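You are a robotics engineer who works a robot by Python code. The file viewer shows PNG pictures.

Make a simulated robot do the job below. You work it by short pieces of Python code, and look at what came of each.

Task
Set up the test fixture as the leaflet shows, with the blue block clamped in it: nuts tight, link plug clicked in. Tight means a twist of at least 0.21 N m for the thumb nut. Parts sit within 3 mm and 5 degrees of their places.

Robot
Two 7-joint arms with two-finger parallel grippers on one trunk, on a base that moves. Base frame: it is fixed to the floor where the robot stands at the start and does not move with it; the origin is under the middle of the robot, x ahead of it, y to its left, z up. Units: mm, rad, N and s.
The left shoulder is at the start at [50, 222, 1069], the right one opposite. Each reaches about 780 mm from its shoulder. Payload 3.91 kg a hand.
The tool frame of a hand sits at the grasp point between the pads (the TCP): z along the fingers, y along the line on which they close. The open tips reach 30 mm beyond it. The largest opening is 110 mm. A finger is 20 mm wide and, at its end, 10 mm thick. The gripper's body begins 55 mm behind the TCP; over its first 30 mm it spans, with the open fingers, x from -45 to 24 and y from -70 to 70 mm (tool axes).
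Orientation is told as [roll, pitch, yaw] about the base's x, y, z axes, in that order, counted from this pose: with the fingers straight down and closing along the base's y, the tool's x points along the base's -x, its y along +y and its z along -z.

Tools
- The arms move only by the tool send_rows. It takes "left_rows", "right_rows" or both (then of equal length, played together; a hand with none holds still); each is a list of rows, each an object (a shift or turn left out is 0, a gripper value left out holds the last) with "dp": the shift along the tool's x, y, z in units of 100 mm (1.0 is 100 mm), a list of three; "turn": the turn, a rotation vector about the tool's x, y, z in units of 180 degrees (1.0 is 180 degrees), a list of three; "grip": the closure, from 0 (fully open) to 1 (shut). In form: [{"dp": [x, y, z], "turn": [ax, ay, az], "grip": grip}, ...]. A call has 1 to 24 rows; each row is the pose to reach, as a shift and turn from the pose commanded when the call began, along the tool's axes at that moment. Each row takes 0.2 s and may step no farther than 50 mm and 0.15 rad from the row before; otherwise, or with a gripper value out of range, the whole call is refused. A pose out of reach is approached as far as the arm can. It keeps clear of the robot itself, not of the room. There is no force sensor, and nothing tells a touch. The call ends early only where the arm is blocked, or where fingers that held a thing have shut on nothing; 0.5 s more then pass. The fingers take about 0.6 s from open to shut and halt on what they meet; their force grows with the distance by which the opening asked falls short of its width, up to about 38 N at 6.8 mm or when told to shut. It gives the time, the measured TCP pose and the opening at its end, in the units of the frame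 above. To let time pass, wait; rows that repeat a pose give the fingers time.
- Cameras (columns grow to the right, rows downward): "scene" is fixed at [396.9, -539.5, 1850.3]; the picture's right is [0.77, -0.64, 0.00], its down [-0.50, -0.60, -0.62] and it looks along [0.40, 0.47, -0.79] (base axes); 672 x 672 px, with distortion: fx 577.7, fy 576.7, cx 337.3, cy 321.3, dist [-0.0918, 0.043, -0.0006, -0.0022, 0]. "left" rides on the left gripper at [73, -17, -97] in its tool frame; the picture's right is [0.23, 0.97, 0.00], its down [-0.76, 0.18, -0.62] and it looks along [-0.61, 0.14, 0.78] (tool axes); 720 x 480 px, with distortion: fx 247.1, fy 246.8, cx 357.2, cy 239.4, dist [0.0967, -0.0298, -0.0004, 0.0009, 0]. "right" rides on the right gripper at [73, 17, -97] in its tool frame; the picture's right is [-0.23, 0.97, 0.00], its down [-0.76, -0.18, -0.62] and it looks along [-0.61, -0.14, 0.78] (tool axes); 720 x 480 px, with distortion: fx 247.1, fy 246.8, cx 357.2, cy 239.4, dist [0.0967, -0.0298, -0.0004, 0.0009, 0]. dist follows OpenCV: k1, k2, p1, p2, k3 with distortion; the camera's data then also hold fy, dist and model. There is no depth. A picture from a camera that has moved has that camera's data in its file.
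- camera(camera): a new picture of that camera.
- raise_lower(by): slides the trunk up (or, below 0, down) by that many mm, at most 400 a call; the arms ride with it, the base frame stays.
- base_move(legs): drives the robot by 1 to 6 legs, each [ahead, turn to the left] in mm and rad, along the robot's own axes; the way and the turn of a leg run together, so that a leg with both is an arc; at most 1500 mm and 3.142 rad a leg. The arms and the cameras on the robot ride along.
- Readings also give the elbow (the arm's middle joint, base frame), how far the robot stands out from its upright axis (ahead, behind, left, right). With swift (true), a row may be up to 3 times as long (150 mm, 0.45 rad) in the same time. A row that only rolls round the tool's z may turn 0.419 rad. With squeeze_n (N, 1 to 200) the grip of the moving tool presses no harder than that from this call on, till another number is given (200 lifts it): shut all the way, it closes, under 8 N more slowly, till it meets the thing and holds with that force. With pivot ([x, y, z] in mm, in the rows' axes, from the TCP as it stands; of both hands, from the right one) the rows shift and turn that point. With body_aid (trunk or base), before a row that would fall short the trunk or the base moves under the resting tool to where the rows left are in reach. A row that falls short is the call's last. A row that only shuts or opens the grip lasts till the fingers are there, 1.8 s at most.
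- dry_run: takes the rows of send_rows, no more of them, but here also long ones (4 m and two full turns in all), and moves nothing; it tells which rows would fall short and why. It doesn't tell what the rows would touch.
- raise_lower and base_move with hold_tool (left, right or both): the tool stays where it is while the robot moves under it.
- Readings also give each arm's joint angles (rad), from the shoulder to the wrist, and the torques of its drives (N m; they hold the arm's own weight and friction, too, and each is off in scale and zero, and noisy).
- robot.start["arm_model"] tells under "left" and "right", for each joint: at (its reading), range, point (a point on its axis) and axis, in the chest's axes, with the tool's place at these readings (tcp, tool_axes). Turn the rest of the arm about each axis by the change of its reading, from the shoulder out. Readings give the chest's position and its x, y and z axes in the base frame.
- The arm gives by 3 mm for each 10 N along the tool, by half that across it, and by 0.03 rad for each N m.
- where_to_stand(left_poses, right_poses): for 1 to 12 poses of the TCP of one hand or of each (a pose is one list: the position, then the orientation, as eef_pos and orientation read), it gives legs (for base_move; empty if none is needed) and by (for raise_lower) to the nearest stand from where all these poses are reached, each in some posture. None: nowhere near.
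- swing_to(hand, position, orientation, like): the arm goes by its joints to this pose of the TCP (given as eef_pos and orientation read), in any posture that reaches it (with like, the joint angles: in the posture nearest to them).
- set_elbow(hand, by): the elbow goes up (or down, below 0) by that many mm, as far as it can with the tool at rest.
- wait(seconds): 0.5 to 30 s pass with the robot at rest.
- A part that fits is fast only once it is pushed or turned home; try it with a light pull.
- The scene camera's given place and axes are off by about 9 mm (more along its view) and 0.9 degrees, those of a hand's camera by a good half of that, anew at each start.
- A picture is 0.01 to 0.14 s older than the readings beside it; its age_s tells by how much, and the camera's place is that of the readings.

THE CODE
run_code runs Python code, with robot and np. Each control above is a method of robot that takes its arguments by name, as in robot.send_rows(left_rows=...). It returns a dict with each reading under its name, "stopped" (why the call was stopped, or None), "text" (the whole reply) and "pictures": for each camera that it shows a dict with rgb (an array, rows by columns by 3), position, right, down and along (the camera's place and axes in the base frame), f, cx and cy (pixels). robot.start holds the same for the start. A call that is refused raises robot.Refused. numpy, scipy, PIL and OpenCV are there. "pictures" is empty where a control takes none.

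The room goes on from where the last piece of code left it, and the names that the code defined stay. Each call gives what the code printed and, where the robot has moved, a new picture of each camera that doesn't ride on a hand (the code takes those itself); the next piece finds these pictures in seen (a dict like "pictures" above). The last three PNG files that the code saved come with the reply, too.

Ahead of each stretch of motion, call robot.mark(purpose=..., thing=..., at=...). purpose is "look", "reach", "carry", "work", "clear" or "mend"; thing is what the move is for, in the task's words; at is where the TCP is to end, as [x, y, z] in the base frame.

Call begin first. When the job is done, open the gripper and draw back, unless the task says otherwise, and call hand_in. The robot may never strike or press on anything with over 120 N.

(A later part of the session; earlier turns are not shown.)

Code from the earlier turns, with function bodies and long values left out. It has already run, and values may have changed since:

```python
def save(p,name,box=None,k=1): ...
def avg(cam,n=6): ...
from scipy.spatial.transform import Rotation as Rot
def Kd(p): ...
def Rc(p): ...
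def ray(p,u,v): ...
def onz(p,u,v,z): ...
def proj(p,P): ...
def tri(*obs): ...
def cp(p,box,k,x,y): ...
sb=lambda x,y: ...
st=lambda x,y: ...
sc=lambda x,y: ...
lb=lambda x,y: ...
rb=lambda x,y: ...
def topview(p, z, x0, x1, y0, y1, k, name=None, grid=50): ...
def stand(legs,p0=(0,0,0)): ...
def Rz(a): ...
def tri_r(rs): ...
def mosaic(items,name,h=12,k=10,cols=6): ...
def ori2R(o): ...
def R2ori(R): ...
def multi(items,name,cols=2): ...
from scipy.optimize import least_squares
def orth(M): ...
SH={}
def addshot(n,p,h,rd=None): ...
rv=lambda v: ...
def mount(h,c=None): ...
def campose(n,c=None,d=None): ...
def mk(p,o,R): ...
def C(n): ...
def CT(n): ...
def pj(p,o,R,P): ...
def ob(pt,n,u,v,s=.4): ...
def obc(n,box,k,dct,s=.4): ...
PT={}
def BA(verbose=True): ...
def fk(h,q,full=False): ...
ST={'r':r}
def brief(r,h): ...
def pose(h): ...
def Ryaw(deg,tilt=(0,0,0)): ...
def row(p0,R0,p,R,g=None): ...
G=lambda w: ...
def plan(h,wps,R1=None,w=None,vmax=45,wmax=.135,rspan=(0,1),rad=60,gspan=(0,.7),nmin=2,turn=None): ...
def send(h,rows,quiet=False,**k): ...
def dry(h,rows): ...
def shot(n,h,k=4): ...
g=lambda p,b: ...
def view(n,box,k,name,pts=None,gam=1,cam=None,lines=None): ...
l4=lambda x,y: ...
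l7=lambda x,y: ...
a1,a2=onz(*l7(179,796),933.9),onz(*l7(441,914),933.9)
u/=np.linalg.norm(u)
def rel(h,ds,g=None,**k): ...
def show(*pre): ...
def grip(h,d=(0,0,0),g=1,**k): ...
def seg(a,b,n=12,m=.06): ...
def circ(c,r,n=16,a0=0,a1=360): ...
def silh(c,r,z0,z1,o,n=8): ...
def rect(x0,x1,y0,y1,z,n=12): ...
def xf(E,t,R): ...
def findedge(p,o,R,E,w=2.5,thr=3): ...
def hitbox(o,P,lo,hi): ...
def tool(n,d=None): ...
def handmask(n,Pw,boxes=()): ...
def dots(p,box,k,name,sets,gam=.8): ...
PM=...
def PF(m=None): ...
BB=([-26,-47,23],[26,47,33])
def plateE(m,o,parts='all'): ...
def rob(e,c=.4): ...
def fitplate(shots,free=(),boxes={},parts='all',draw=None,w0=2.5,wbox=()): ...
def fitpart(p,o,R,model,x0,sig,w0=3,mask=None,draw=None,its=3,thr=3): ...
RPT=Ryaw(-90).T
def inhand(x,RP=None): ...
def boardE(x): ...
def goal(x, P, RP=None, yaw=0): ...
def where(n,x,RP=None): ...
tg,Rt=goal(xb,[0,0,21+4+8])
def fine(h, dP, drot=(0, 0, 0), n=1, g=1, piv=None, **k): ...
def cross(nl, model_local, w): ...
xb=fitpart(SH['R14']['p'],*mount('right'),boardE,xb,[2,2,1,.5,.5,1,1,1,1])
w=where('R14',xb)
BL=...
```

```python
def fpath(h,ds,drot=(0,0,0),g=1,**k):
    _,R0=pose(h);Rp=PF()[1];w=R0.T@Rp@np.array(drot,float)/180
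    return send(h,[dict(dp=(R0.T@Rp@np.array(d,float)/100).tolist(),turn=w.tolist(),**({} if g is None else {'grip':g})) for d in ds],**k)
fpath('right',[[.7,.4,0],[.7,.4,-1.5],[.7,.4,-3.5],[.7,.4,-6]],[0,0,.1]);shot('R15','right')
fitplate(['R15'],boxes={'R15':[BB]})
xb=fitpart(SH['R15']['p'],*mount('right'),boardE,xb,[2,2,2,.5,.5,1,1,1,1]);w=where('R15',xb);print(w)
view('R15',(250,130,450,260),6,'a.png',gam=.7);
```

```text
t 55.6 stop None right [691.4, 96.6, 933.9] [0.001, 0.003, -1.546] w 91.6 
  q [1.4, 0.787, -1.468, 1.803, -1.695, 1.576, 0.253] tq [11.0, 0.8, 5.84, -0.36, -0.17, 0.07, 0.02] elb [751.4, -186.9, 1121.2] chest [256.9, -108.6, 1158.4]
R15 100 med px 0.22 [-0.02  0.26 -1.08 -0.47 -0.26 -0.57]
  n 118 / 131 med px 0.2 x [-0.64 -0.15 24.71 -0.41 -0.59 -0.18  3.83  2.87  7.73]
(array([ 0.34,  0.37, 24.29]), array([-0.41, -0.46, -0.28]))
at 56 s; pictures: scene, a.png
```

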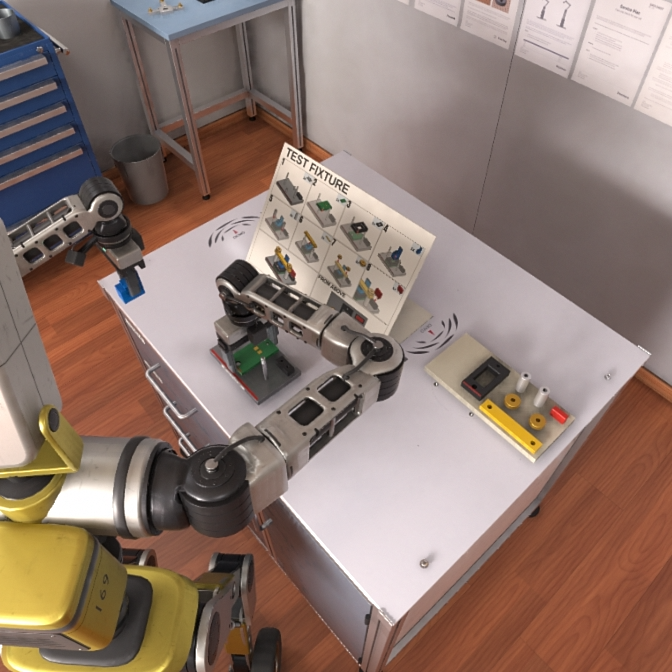

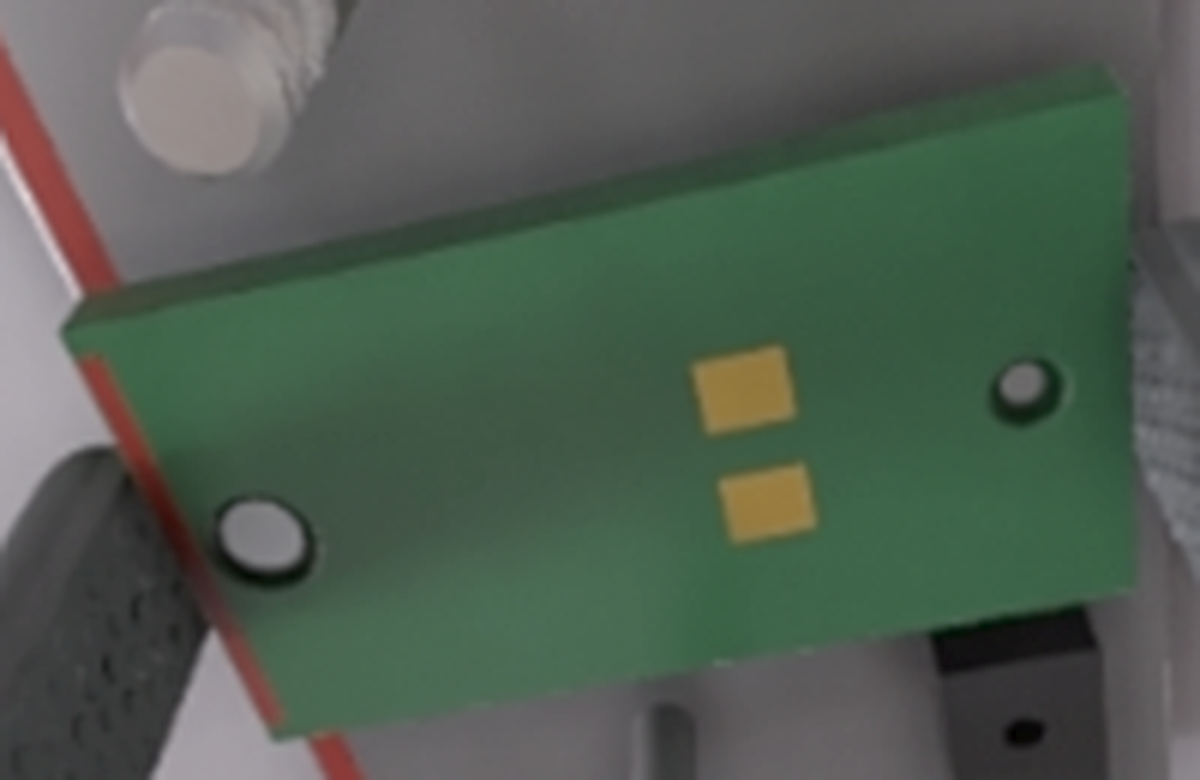

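```python
fpath('right',[[-.1,0,-4],[-.2,0,-9],[-.2,0,-14],[-.2,0,-16.8]],[0,0,.1]);shot('R16','right')
kc=(PT['kH1']+PT['kH2'])/2;ky=np.degrees(np.arctan2(*(PT['kH2']-PT['kH1'])[1::-1]));print(kc,ky)
robot.mark(purpose='clear',thing='green board',at=[691,96,1005])
grip('right',g=0);shot('R17','right')
send('right',plan('right',[[691,96,1005]],vmax=35));shot('R18','right')
multi([(SH['R16']['p'],(200,60,520,320),2.4),(SH['R17']['p'],(200,60,520,320),2.4)],'a.png');view('R18',(220,0,450,260),5,'b.png',gam=.8);
```

```text
t 56.6 stop None right [691.0, 97.9, 918.6] [0.0, 0.008, -1.544] w 91.6 
  q [1.372, 0.787, -1.482, 1.796, -1.721, 1.545, 0.246] tq [10.78, 1.93, 5.26, -0.38, -0.35, 0.52, 0.05] elb [746.4, -187.1, 1120.9] chest [256.6, -108.6, 1158.5]
[1015.84 -239.69  899.2 ] 1.7803174944573896
t 57.1 stop None right [691.5, 95.2, 918.0] [0.0, 0.007, -1.544] w 109.7 
  q [1.37, 0.789, -1.482, 1.796, -1.723, 1.545, 0.244] tq [10.69, 1.15, 6.13, 0.43, 0.07, 0.0, -0.07] elb [750.7, -187.4, 1115.1] chest [256.9, -108.7, 1158.4]
t 58.3 stop None right [691.5, 96.9, 1004.5] [0.001, 0.006, -1.545] w 109.7 
  q [1.517, 0.778, -1.384, 1.799, -1.578, 1.717, 0.258] tq [11.11, -0.29, 6.26, -0.68, 0.05, 0.0, -0.04] elb [751.6, -182.8, 1152.7] chest [256.9, -108.7, 1158.4]
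at 58 s; pictures: scene, a.png, b.png
```

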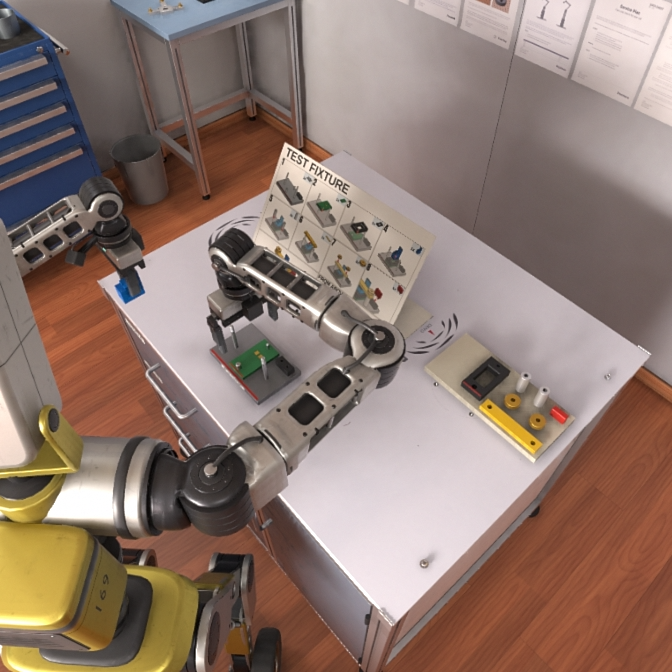

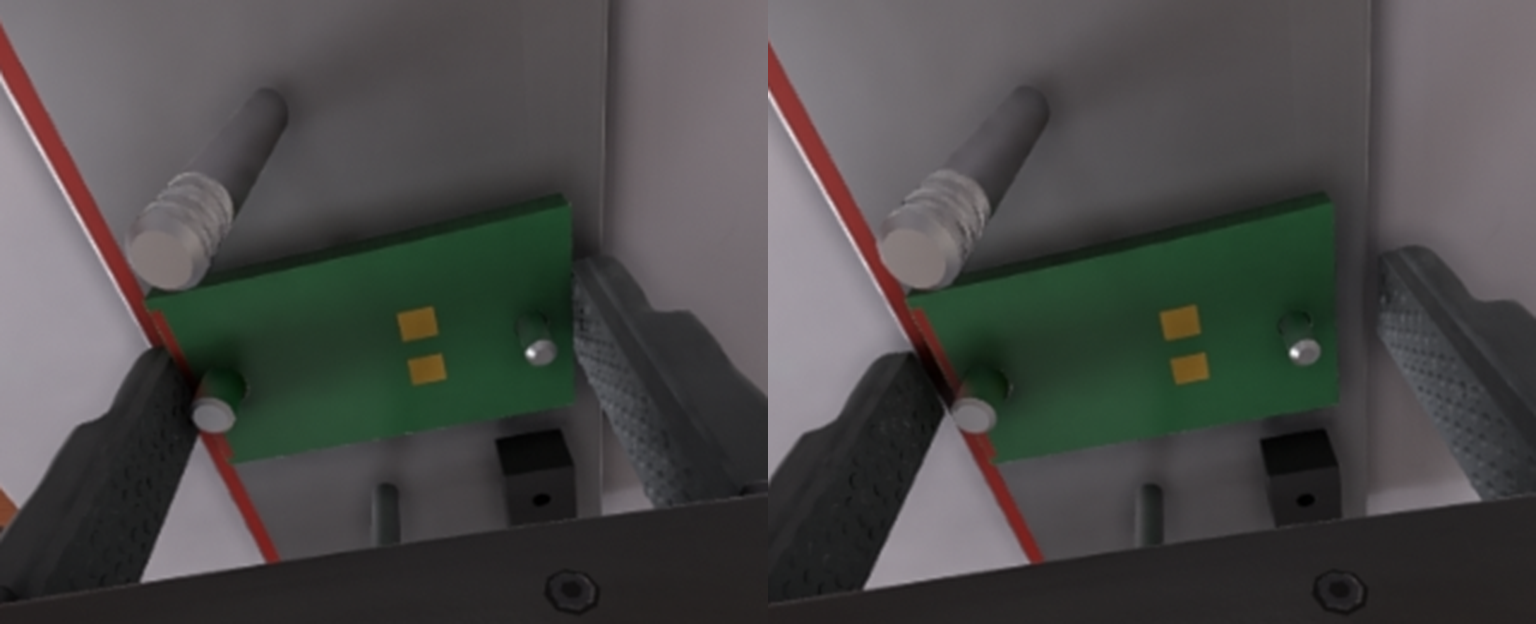

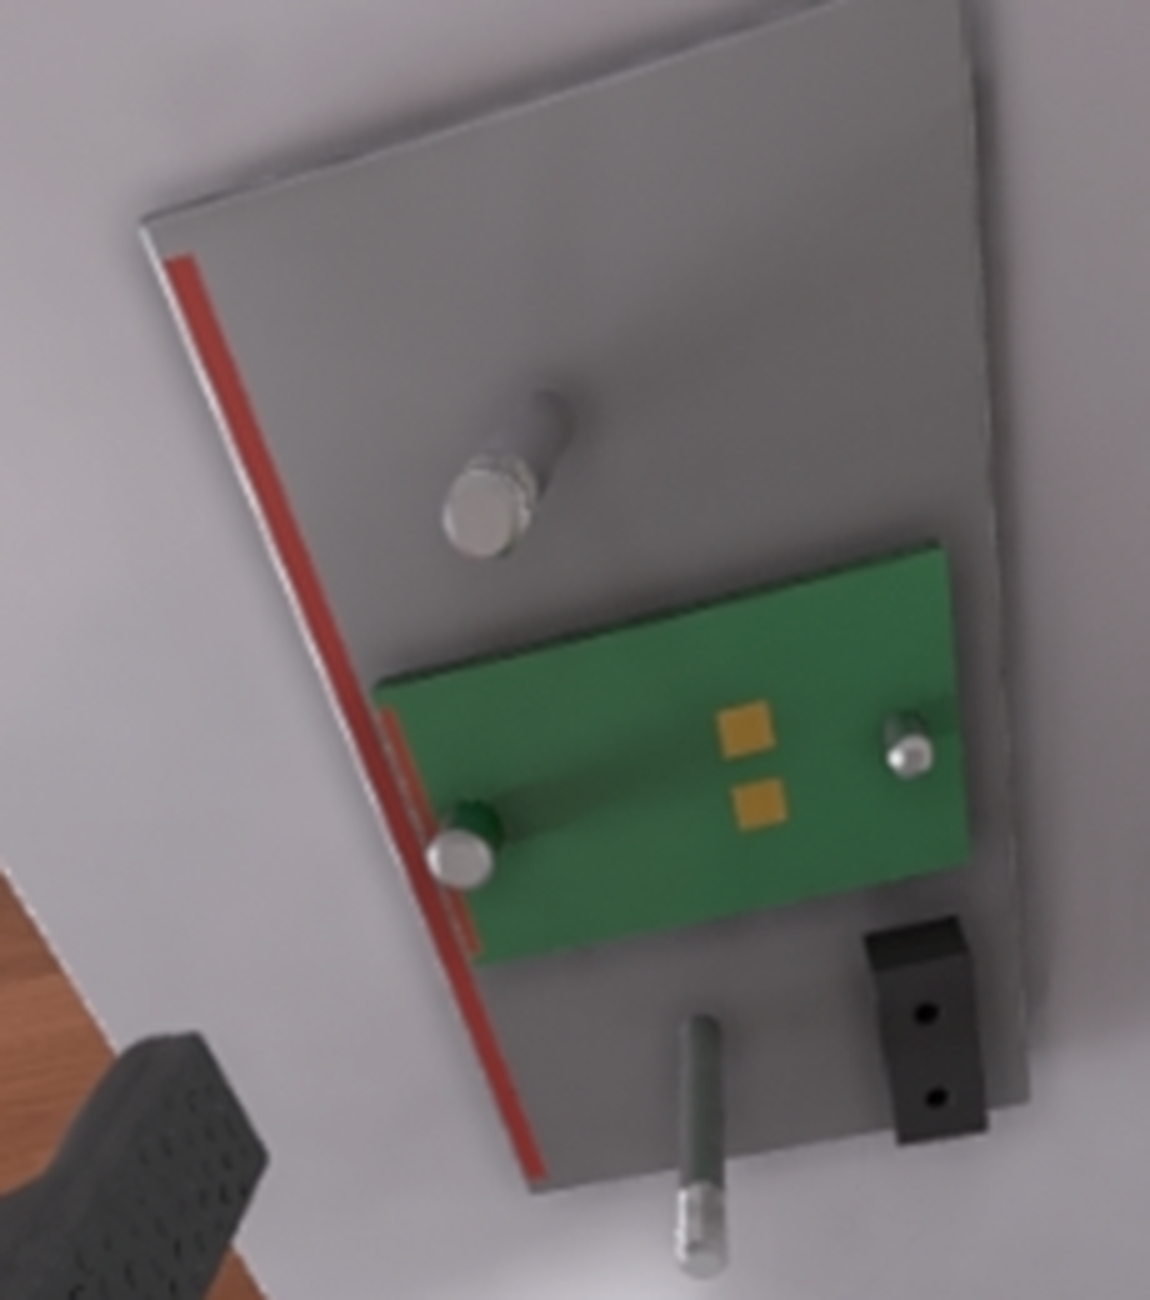

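```python
robot.mark(purpose='reach',thing='black frame',at=[kc[0],kc[1],918])
rows=plan('right',[[700,30,1015],[775,-190,1015],[kc[0],kc[1],1000],[kc[0],kc[1],950]],Ryaw(ky-90),rad=100);dry('right',rows)
send('right',rows);shot('R19','right')
view('R19',(220,60,500,330),5,'a.png',{k:v for k,v in PT.items() if k[0] in 'tkynsr'},.7);
```

```text
15 every row is in reach
t 61.8 stop None right [1016.0, -237.7, 954.0] [0.001, -0.004, -1.533] w 109.7 
  q [1.421, 1.237, -1.379, 0.754, -1.646, 1.573, -1.257] tq [8.11, 2.63, 4.03, -0.08, 0.05, -0.18, -0.01] elb [738.6, -318.3, 1144.0] chest [258.3, -108.0, 1158.1]
at 62 s; pictures: scene, a.png
```

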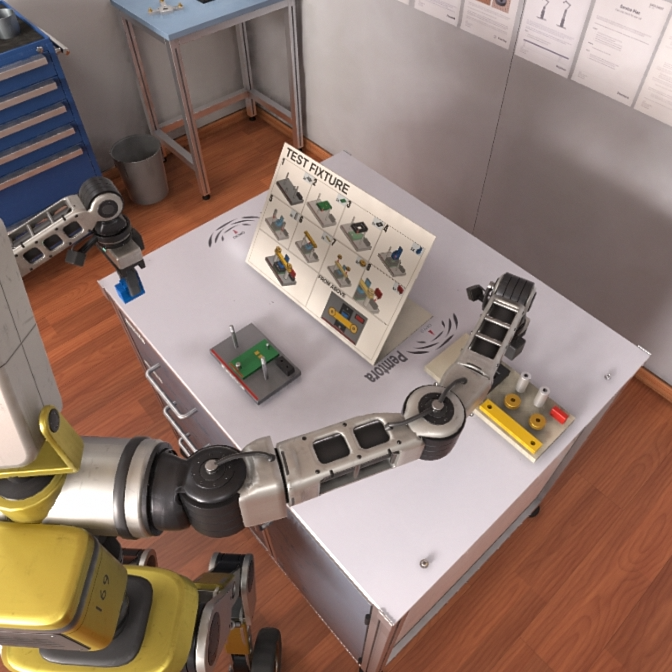

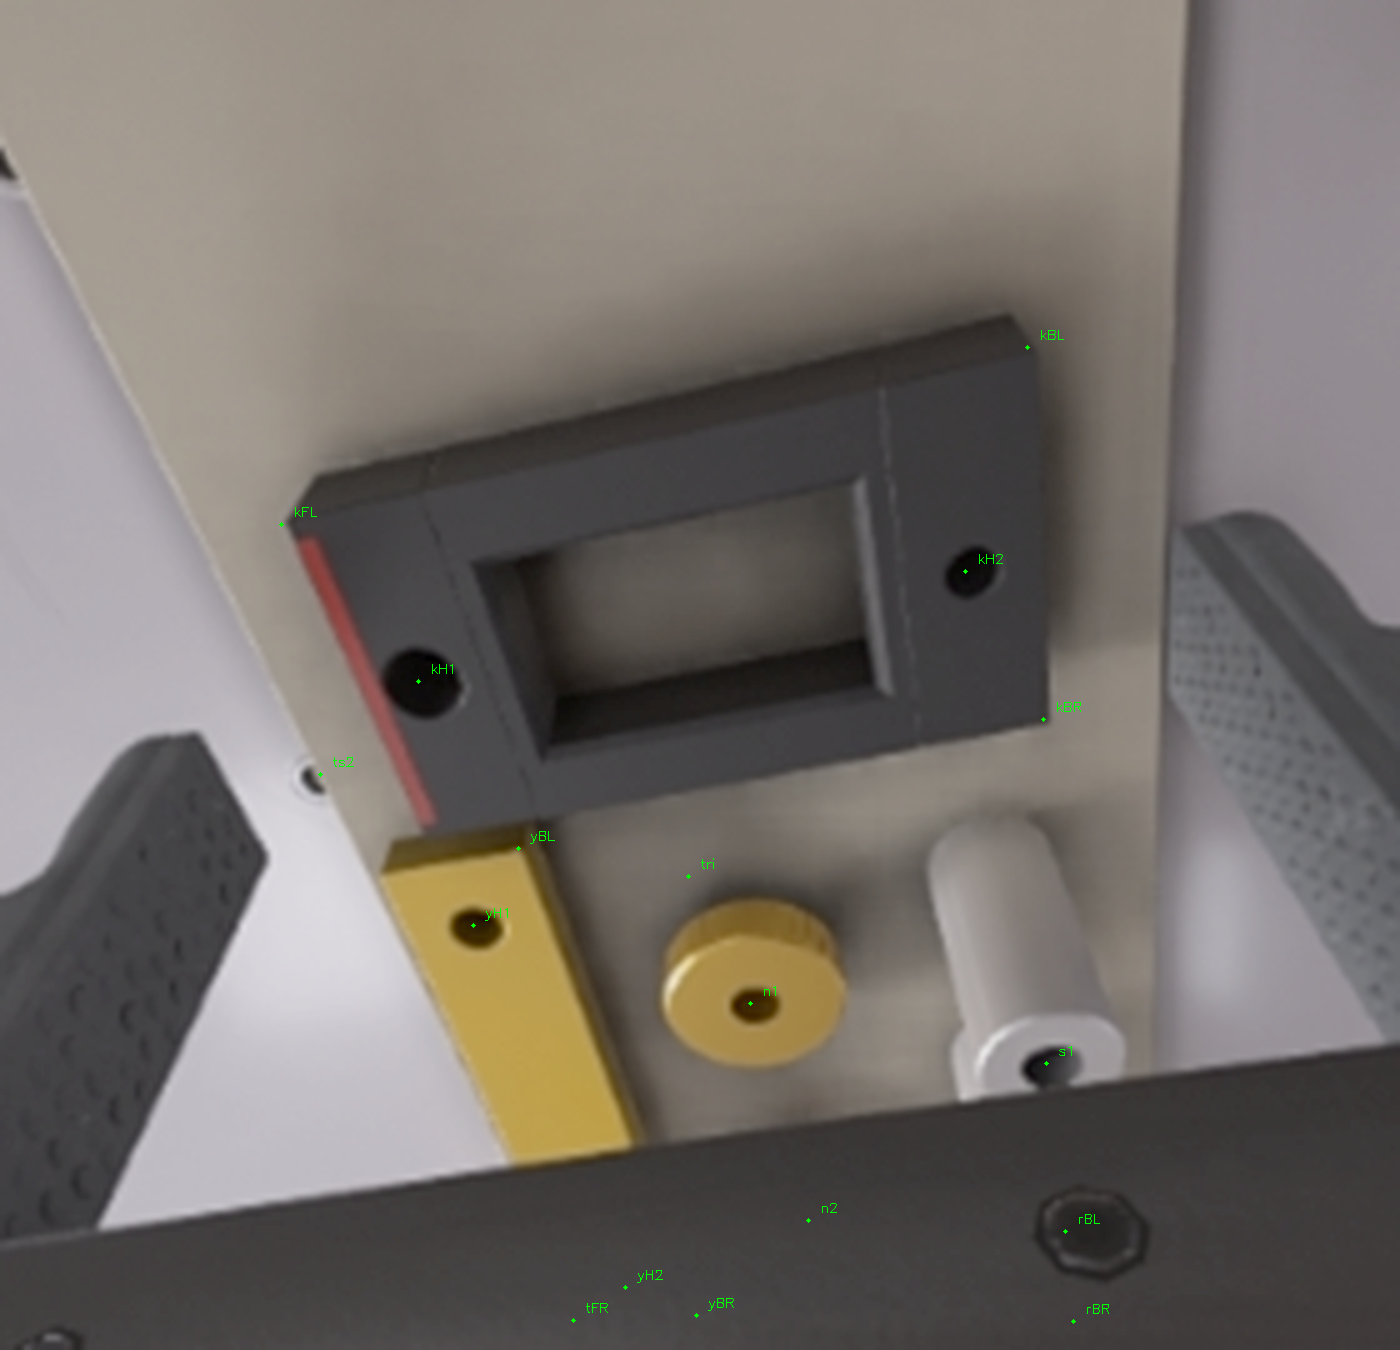

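```python
obc('R19',(220,60),5,dict(kFL=(286,525),kBL=(1036,349),kBR=(1050,722),kH1=(425,683),kH2=(973,573),yH1=(478,927),yBL=(523,847),yFL=(382,874),n1=(755,1005),s1=(1052,1067)))
obc('R18',(220,0),5,dict(pFL=(139,224),pFR=(530,1192),pBR=(1030,1101),sLt=(480,517),sRt=(700,1258),p1t=(459,860),p2t=(911,757),hL=(926,1013),hR=(936,1098)))
obc('R13',(150,0),4,dict(pFL=(216,160),pFR=(680,1117),pBR=(1175,1041),sLt=(581,552),hL=(1082,978),hR=(1089,1054)))
BA(False);show('k','p','s1','n','y','t')
kc=(PT['kH1']+PT['kH2'])/2
send('right',plan('right',[[kc[0],kc[1],918]],Ryaw(ky-90),vmax=18))
grip('right');shot('R20','right')
robot.mark(purpose='carry',thing='black frame',at=[691,96.5,926])
rel('right',[[0,0,4],[0,0,14],[-3,1,32]],g=1);shot('R21','right')
def frameE(x):
    E=np.vstack([seg([-45.8,-24.6,0],[45.8,-24.6,0],20),seg([-45.8,24.6,-x[8]],[45.8,24.6,-x[8]],20),seg([-45.8,24.6,0],[45.8,24.6,0],14),seg([45.8,12,0],[45.8,24,0],5),seg([-45.8,21,0],[-45.8,24,0],3),circ([-37,0,0],x[6],24),circ([37,0,0],x[7],24),seg([45.8,24.6,0],[45.8,24.6,-14],5),seg([-45.8,24.6,0],[-45.8,24.6,-14],5)])
    return xf(E,*inhand(x))
for n in('R20','R21'): xk=fitpart(SH[n]['p'],*mount('right'),frameE,[0,0,18.8,0,0,0,5.4,3.4,15],[2,2,1,.5,.5,1,1,1,1],w0=4,its=4,draw=((230,130,470,290),6,'a.png'))
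```

```text
rms 0.4879610221109942
scene [ -4.43  -0.68   1.22 -13.88   7.02  -0.01]
left [-3.8   1.78 -0.25 -6.09  7.28  3.55]
right [-2.36  1.16  0.71 -0.53  0.57  8.7 ]
pFL [633.13 179.08 884.04]; pBL [742.55 182.71 884.  ]; pFR [638.84  10.45 884.  ]; pBR [747.67  13.88 883.99]; p1t [653.5   95.65 905.71]; p2t [727.37  98.02 905.71]; tri [882.02 464.19 869.17]; tri2 [1030.52  -76.39  869.2 ]; ts1 [ 942.66 -176.94  869.61]; ts2 [ 946.03 -270.53  868.35]; tFL [ 948.03 -137.3   884.53]; tBL [1077.28 -132.67  884.56]; tFR [ 956.6  -415.14  884.58]; kBL [1060.71 -213.25  899.33]; kBR [1062.56 -262.48  899.29]; kH1 [ 979.26 -240.81  899.34]; kH2 [1052.98 -238.57  899.32]; yH1 [ 971.47 -288.68  893.06]; yH2 [ 974.45 -392.74  892.97]; yBL [ 983.01 -274.78  892.93]; yBR [ 987.52 -405.66  892.96]; n1 [1014.29 -309.44  898.58]; n2 [1016.44 -369.33  898.56]; s1 [1055.88 -298.13  930.2 ]; kFL [ 969.62 -216.96  899.33]; yFL [ 959.47 -275.37  892.95]; 
t 62.9 stop None right [1014.6, -241.4, 915.2] [-0.001, -0.007, -1.543] w 109.7 
  q [1.325, 1.218, -1.382, 0.719, -1.599, 1.48, -1.267] tq [8.73, 3.14, 4.18, -0.07, 0.12, -0.03, -0.08] elb [734.9, -312.1, 1134.6] chest [258.4, -108.1, 1158.1]
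t 64.0 stop None right [1014.6, -241.5, 915.3] [0.005, 0.0, -1.541] w 91.7 
  q [1.321, 1.225, -1.381, 0.73, -1.595, 1.473, -1.264] tq [8.67, 3.6, 4.38, -0.57, 0.07, 0.1, -0.07] elb [737.3, -315.9, 1133.9] chest [258.3, -108.1, 1158.1]
t 65.1 stop None right [1015.2, -239.2, 948.0] [0.006, 0.002, -1.544] w 91.7 
  q [1.395, 1.253, -1.365, 0.777, -1.637, 1.552, -1.241] tq [8.41, 2.39, 4.5, -0.48, 0.13, -0.05, -0.06] elb [734.6, -321.8, 1142.5] chest [258.5, -108.1, 1158.1]
  n 115 / 120 med px 0.15 x [ 0.21 -0.34 16.35  0.21 -0.44 -0.21  5.3   3.26 16.5 ]
  n 112 / 120 med px 0.16 x [ 0.18 -0.36 16.37  0.16 -0.38 -0.19  5.32  3.26 16.31]
at 65 s; pictures: scene, a.png
```

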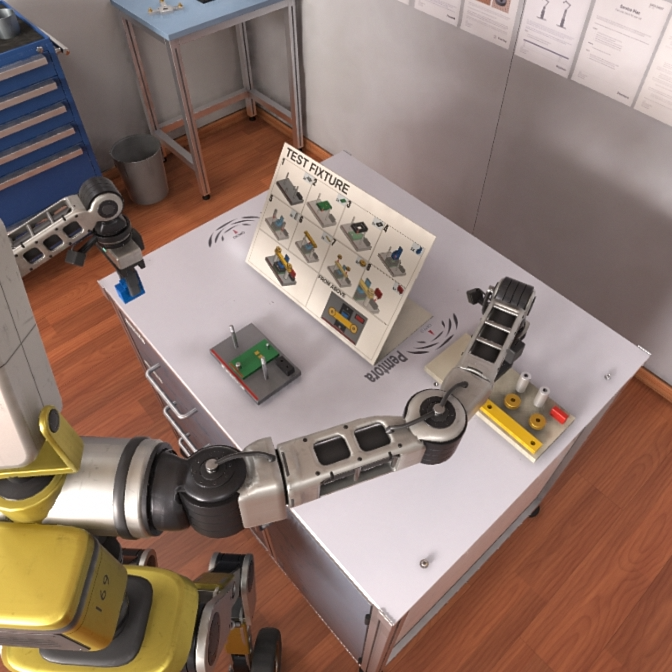

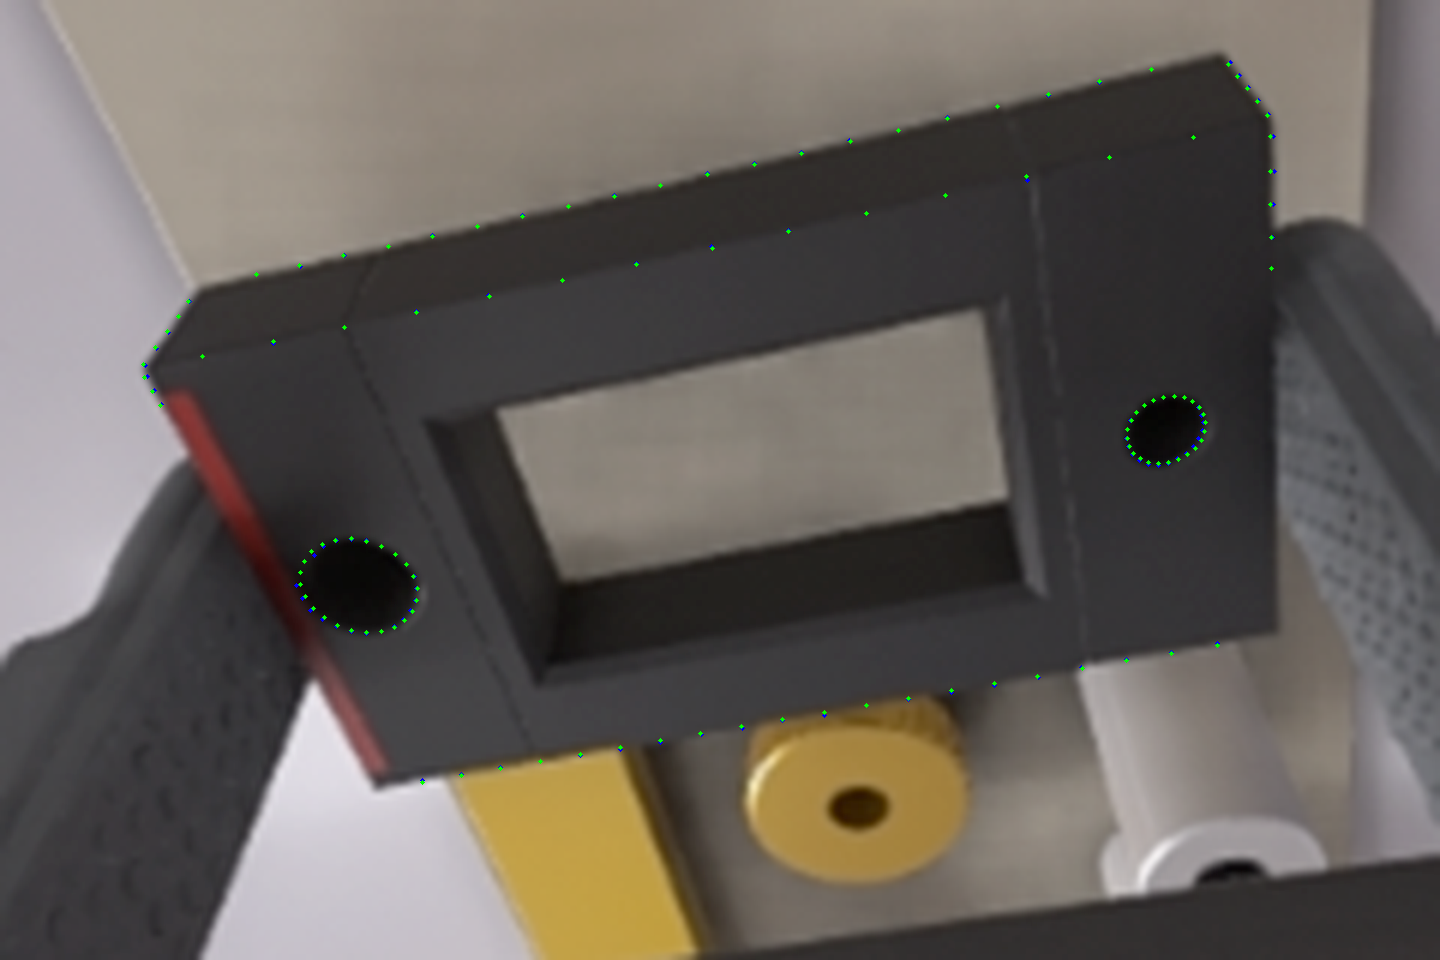

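```python
a,A=inhand(xk);o,Rm=mount('right');pk=mk(SH['R21']['p'],A.T@(o-a),Rm@A)
print([onz(*cp(pk,(230,130),6,*q),0) for q in ((425,415),(1005,293),(1050,598),(535,686))],[onz(*cp(pk,(230,130),6,*q),-16) for q in ((562,585),(1009,499))])
fitplate(['S','L1','L2','L3','L11','L12','L13','R1','R12','R13','R14','R15','R18'],free=PM.keys(),boxes={n:[BB] for n in('R12','R13','R14','R15')})
print({k:round(v,2) for k,v in PM.items()})
EST={h:pose(h) for h in('left','right')}
meas=lambda h:(np.array(ST['r'][h+'_eef_pos']),ori2R(ST['r'][h+'_orientation']))
def pose(h): return EST[h]
def send(h,rows,quiet=False,blend=.3,**k):
    r=robot.send_rows(**{h+'_rows':rows},**k);ST['r']=r
    p,R=EST[h];L=rows[-1];dR=rv(np.array(L.get('turn',[0,0,0]))*np.pi);pv=np.array(k.get('pivot',[0,0,0]),float)
    p=p+R@(np.array(L.get('dp',[0,0,0]))*100+pv-dR@pv);R=R@dR;pm,Rm=meas(h)
    e=pm-p;er=Rot.from_matrix(Rm@R.T).as_rotvec();b=1 if r['stopped'] else blend
    EST[h]=(p+b*e,rv(b*er)@R)
    if not quiet or r['stopped']: print('t',r['time'],r['stopped'],h,r[h+'_eef_pos'],r[h+'_orientation'],'w',r[h+'_grip_width'],'err',e.round(1),(er*1e3).round(0),'\n  q',r[h+'_joint angles'],'tq',r[h+'_joint torques'])
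    return r
tg,Rt=goal(xk,[0,0,22+6+16]);print(tg)
rows=plan('right',[[985,-235,1005],[775,-180,1020],[tg[0],tg[1],1020],[tg[0],tg[1],975]],Rt,w=0,gspan=(0,1),rad=100);dry('right',rows)
send('right',rows);send('right',plan('right',[tg],Rt,w=0,gspan=(0,1),vmax=15));shot('R22','right');shot('L17','left')
KB=([-26,-47,15],[26,47,34]);WB=[([-47,-26,0],[47,26,8.5])]
fitplate(['R22'],boxes={'R22':[KB]},wbox=WB,draw=('R22',(150,0,520,320),3.5,'a.png'))
xk=fitpart(SH['R22']['p'],*mount('right'),frameE,xk,[2,2,1,.5,.5,1,1,1,1]);w=where('R22',xk);print(w)
```

```text
[array([-24.49,  15.61,   0.  ]), array([25.19, 15.63,  0.  ]), array([ 25.49, -15.49,  -0.  ]), array([-24.93, -14.95,   0.  ])] [array([-23.84, -14.32, -16.  ]), array([ 23.8, -14.2, -16. ])]
S 168 med px 0.18 [-0.  0. -0.  0. -0.  0.]
L1 181 med px 0.2 [ 0.1  -0.37  0.03 -0.91  0.39 -0.86]
L2 72 med px 0.24 [ 0.08 -0.39  0.06 -0.51 -0.17 -0.23]
L3 128 med px 0.19 [ 0.44 -0.16  0.01 -0.17 -0.21  0.2 ]
L11 172 med px 0.15 [-0.61 -0.65  0.47 -1.49 -0.15 -0.38]
L12 170 med px 0.17 [-0.15 -0.16  0.38 -0.69 -0.19 -0.16]
L13 176 med px 0.14 [-0.37 -0.58  0.02 -0.46  0.26 -0.45]
R1 60 med px 0.16 [-0.38  0.05 -0.22 -0.34  0.84  0.57]
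R12 60 med px 0.23 [-0.02 -0.31 -0.39 -0.25 -0.04 -0.24]
R13 107 med px 0.16 [-0.03  0.39 -0.63  0.    0.25  0.07]
R14 99 med px 0.13 [ 0.28  0.66 -0.31 -0.07 -0.12  0.39]
R15 102 med px 0.14 [-0.1  -0.28 -0.57 -0.07  0.05  0.08]
R18 183 med px 0.19 [ 0.31  0.23 -0.13  0.21 -0.11  0.16]
{'x': 690.71, 'y': 96.25, 'z': 884.63, 'yaw': 1.8, 'hx': 54.6, 'hy': 84.97, 'st0': -53.6, 'st1': -49.11, 'px': 37.14, 'r1': 4.94, 'r2': 2.76, 'ph': 20.94, 'sx': -8.02, 'sy': 52.17, 'sr': 3.78, 'tr': 3.95, 'sh': 70.2, 'kx': 34.82, 'ky': -57.8, 'ka': 8.99, 'kb': 19.78, 'kh': 16.25, 'hd': 9.46, 'hr': 2.09, 'hyr': 84.37}
[691.03  95.97 945.  ]
15 every row is in reach
t 68.5 None right [690.5, 95.0, 975.4] [0.0, 0.002, -1.541] w 91.7 err [-0.5 -1.   0.4] [-5.  3.  2.] 
  q [1.454, 0.789, -1.401, 1.813, -1.632, 1.672, 0.253] tq [11.08, 1.16, 6.61, 0.37, -0.1, -0.11, -0.08]
t 69.6 None right [689.5, 97.4, 945.4] [0.0, 0.002, -1.541] w 91.7 err [-1.5  1.4  0.4] [-5.  3.  2.] 
  q [1.398, 0.785, -1.429, 1.808, -1.684, 1.616, 0.25] tq [11.63, 1.41, 6.71, 0.59, -0.04, -0.13, -0.05]
R22 88 med px 0.19 [ 0.18 -0.47 -0.32 -0.24  0.39  0.15]
  n 111 / 120 med px 0.14 x [ 0.34 -0.33 16.23  0.11 -0.63 -0.27  5.32  3.25 16.47]
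(array([-0.55,  0.83, 43.92]), array([-0.55,  0.11,  0.19]))
at 70 s; pictures: scene, a.png
```

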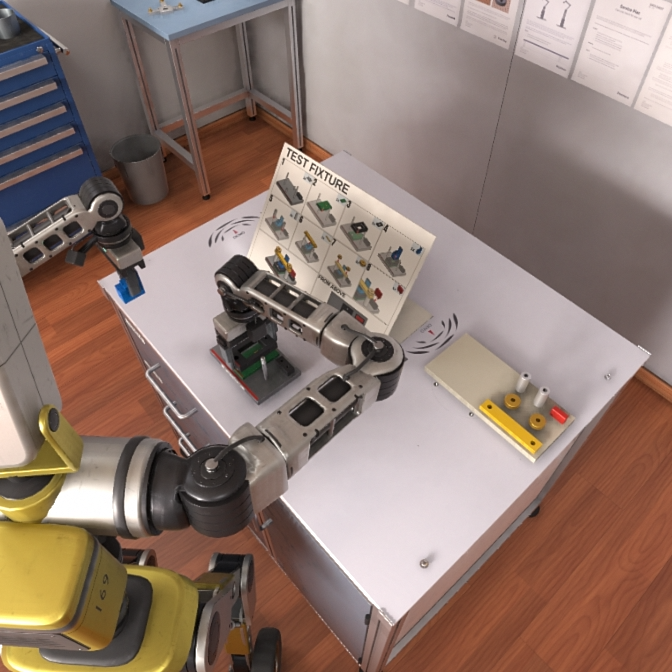

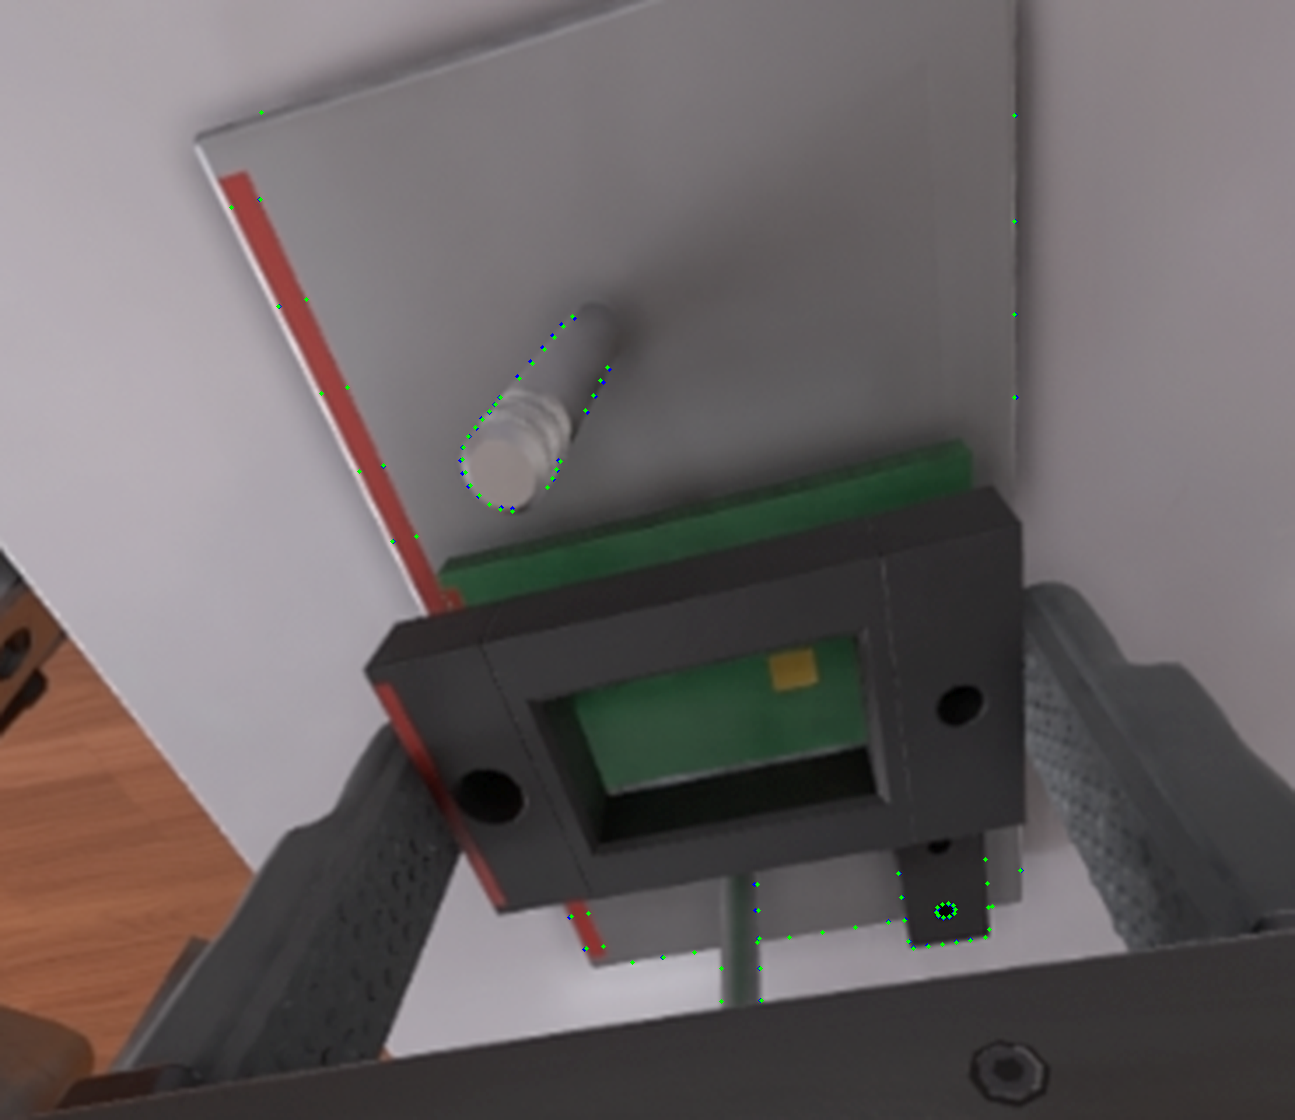

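```python
fpath('right',[[.55,-.7,-2.2],[.55,-.7,-4.2]],[.3,0,-.1]);shot('R23','right')
fitplate(['R23'],boxes={'R23':[KB]},wbox=WB)
xk0=[0.2,-.35,16.35,0.16,-.4,-.2,5.3,3.26,16.3]
xk=fitpart(SH['R23']['p'],*mount('right'),frameE,xk0,[2,2,1,.5,.5,1,1,1,1]);w=where('R23',xk);print(w)
```

```text
t 70.3 None right [689.1, 96.0, 941.5] [0.001, 0.014, -1.54] w 91.7 err [-2.   0.3  0.6] [4. 1. 4.] 
  q [1.388, 0.796, -1.429, 1.819, -1.695, 1.597, 0.251] tq [11.2, 0.78, 6.47, 0.29, 0.02, -0.05, -0.02]
R23 89 med px 0.17 [ 0.49  0.25 -0.18  0.11  0.19 -0.11]
  n 111 / 120 med px 0.14 x [ 0.33 -0.34 16.26  0.09 -0.67 -0.29  5.34  3.25 16.47]
(array([-1.02,  0.36, 40.18]), array([0.14, 0.1 , 0.23]))
at 70 s; pictures: scene
```

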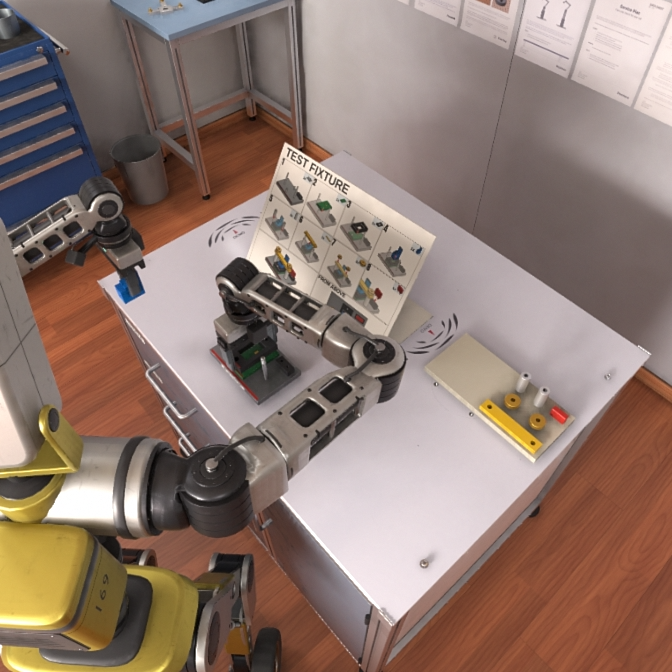

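```python
fpath('right',[[1,-.35,-.5],[1,-.35,-2],[1,-.35,-4],[1,-.35,-6.5]],[0,0,-.15]);shot('R24','right')
fitplate(['R24'],boxes={'R24':[KB]},wbox=WB)
xk=fitpart(SH['R24']['p'],*mount('right'),frameE,xk0,[2,2,1,.5,.5,1,1,1,1]);w=where('R24',xk);print(w)
```

```text
t 71.5 None right [691.3, 94.7, 934.4] [0.0, 0.013, -1.54] w 91.7 err [-0.2 -0.8 -0.2] [1. 2. 5.] 
  q [1.375, 0.798, -1.435, 1.815, -1.707, 1.583, 0.246] tq [10.85, 0.91, 6.19, 0.09, 0.02, 0.08, -0.07]
R24 94 med px 0.2 [ 0.27  0.46 -0.09  0.01  0.25 -0.18]
  n 109 / 120 med px 0.14 x [ 0.32 -0.37 16.29  0.08 -0.7  -0.28  5.35  3.25 16.54]
(array([ 0.14, -0.2 , 33.06]), array([0.09, 0.17, 0.21]))
at 71 s; pictures: scene
```

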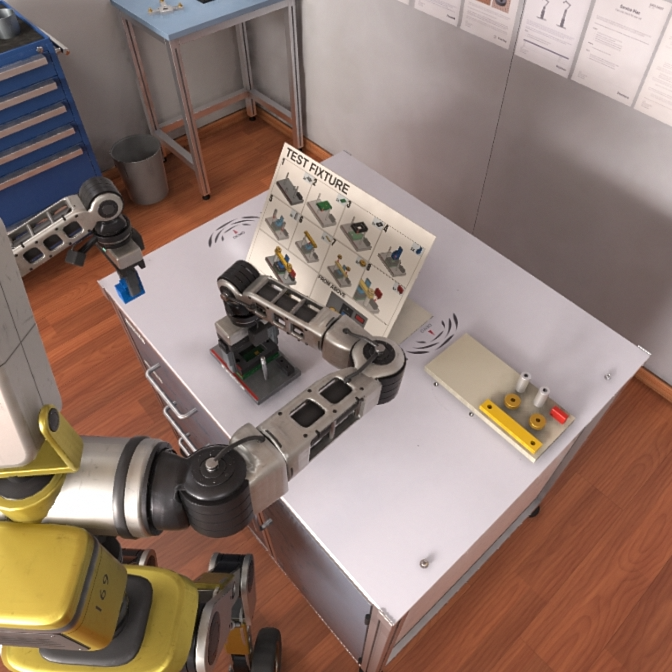

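```python
fpath('right',[[0,0,-3],[0,0,-6.5],[0,0,-9.3]]);shot('R25','right')
robot.mark(purpose='clear',thing='black frame',at=[691,96,1005])
grip('right',g=0)
send('right',plan('right',[[691,96,1005]],vmax=35));shot('R26','right')
view('R26',(220,0,450,260),4,'b.png',gam=.7)
WB=[([-47,-26,0],[47,26,24.5])]
fitplate(['R26'],wbox=WB)
def frameL(top=True): return np.vstack([rect(-45.8,45.8,-24.6,24.6,0,14),circ([-37,0,0],5.3,16),circ([37,0,0],3.25,16)])
def fitw(n,EL,x0,sig=(1,1,1,.3,.3,.5),**k):
    tp,Rp=PF();return fitpart(SH[n]['p'],*campose(n),lambda x:xf(xf(EL,x[:3],rv(np.radians(x[3:6]))),tp,Rp),x0,sig,mask=lambda P:handmask(n,P),**k)
xfr=fitw('R26',frameL(),[0,0,24,0,0,0],w0=2)
s2=onz(*cp(C('S'),(415,325),7,909,456),930.2);print(s2)
Rs=Ryaw(-184,Rz(np.radians(-4))@[0,-15,0]);print(Rs[:,2])
rows=plan('right',[[700,30,1015],[775,-190,1020],[1040,-298,1000]],Rs,w=40,rad=100,rspan=(.1,1));dry('right',rows)
```

```text
t 72.2 None right [688.8, 96.1, 926.8] [0.001, 0.013, -1.54] w 91.7 err [-2.7  0.9  1.6] [1. 0. 4.] 
  q [1.36, 0.794, -1.443, 1.81, -1.723, 1.569, 0.244] tq [10.47, 0.7, 5.66, -0.13, -0.12, -0.02, 0.0]
t 72.8 None right [690.4, 96.0, 924.7] [0.001, 0.013, -1.55] w 109.9 err [-0.3  0.5 -1. ] [ 1.  0. -7.] 
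  q [1.36, 0.794, -1.445, 1.81, -1.726, 1.567, 0.255] tq [10.69, 1.67, 6.78, 0.37, 0.12, -0.13, -0.02]
t 74.0 None right [692.1, 95.2, 1006.2] [0.001, 0.013, -1.55] w 109.9 err [ 1.1 -0.8  1.2] [ 1.  0. -5.] 
  q [1.494, 0.792, -1.353, 1.815, -1.588, 1.728, 0.264] tq [11.16, -0.26, 6.36, -0.24, 0.03, 0.0, -0.01]
R26 134 med px 0.16 [ 0.64  0.27 -0.63  0.51 -0.07  0.11]
  n 61 / 88 med px 0.12 x [ 0.53  0.03 24.72 -0.13 -0.02 -0.27]
[1057.6  -342.82  930.2 ]
[ 0.26 -0.02 -0.97]
16 every row is in reach
at 74 s; pictures: scene, b.png
```

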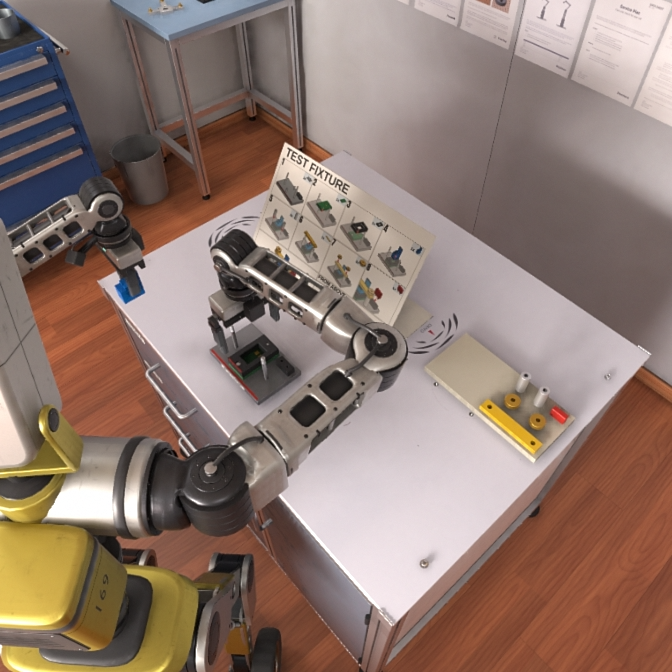

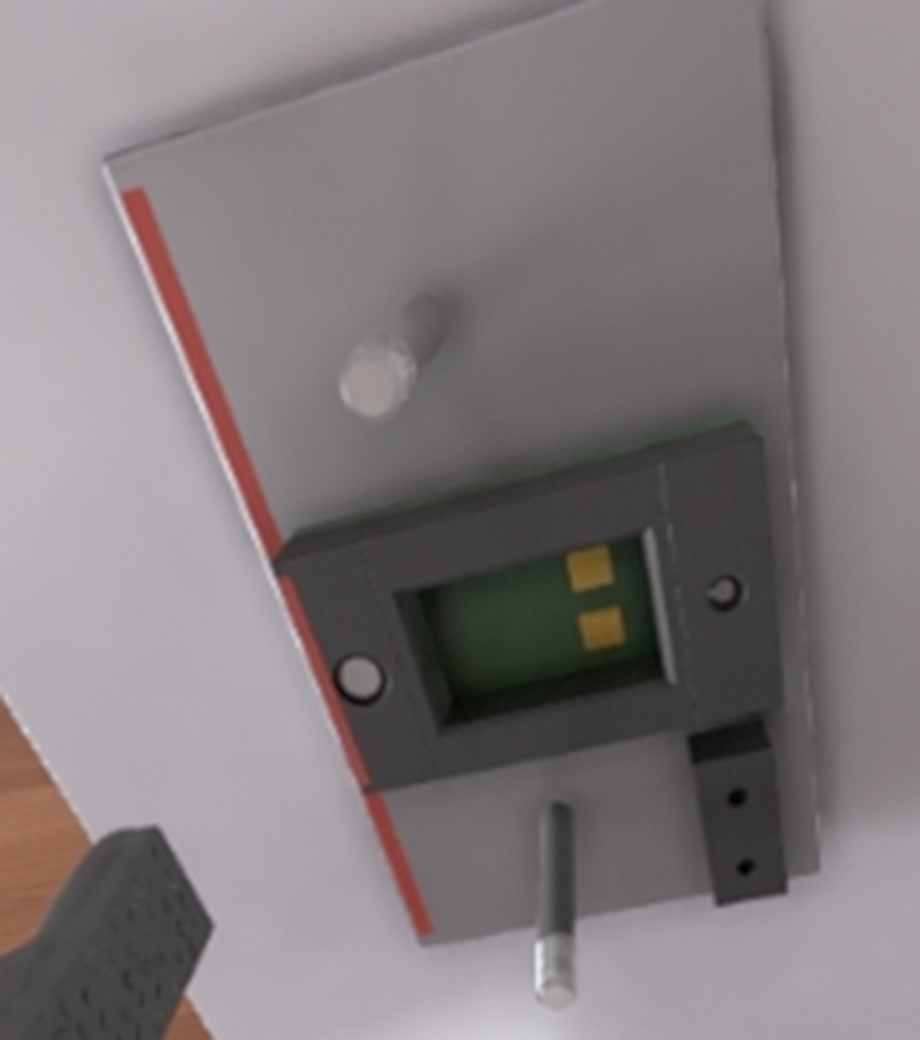

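```python
shot('L18','left')
t9,R9=tool('L9');RPB=R9.T@Rz(np.radians(-106))
bc=np.r_[(a1+a2)[:2]/2+22.75*u,869.1];x0=np.r_[R9.T@(bc-t9),0,0,0,36,22.75];x0[1]=0;print(x0)
def blockE(x):
    L=22.75;W=13.2;h=x[6]
    E=np.vstack([seg([-L,-W,0],[-L,-8,0],4),seg([-L,8,0],[-L,W,0],4),seg([-L,-W,0],[-L,-W,h],8),seg([-L,W,0],[-L,W,h],8),seg([-L,-W,h],[-L,W,h],10),seg([-L,W,h],[-13,W,h],6),seg([-L,-W,h],[-15,-W,h],4),seg([x[7],-11,64.7],[x[7],W,64.7],10),seg([16.3,W,42],[16.3,W,64],6)])
    return xf(E,*inhand(x,RPB))
for n in('L9','L10','L18'): xbl=fitpart(SH[n]['p'],*mount('left'),blockE,x0,[1,1,.4,.3,.3,.5,2,.5],w0=3,its=4,draw=((300,125,430,295),7,'a.png'))
```

```text
[ 1.19  0.   49.05  0.    0.    0.   36.   22.75]
  n 42 / 60 med px 0.15 x [ 2.32 -0.21 49.15 -0.13 -0.2  -0.13 35.66 22.26]
  n 46 / 60 med px 0.18 x [ 2.05 -0.04 49.14 -0.25 -0.32 -0.13 35.15 22.11]
  n 59 / 60 med px 0.13 x [ 2.48 -0.24 49.   -0.16 -0.4  -0.22 35.31 22.42]
at 74 s; pictures: a.png
```

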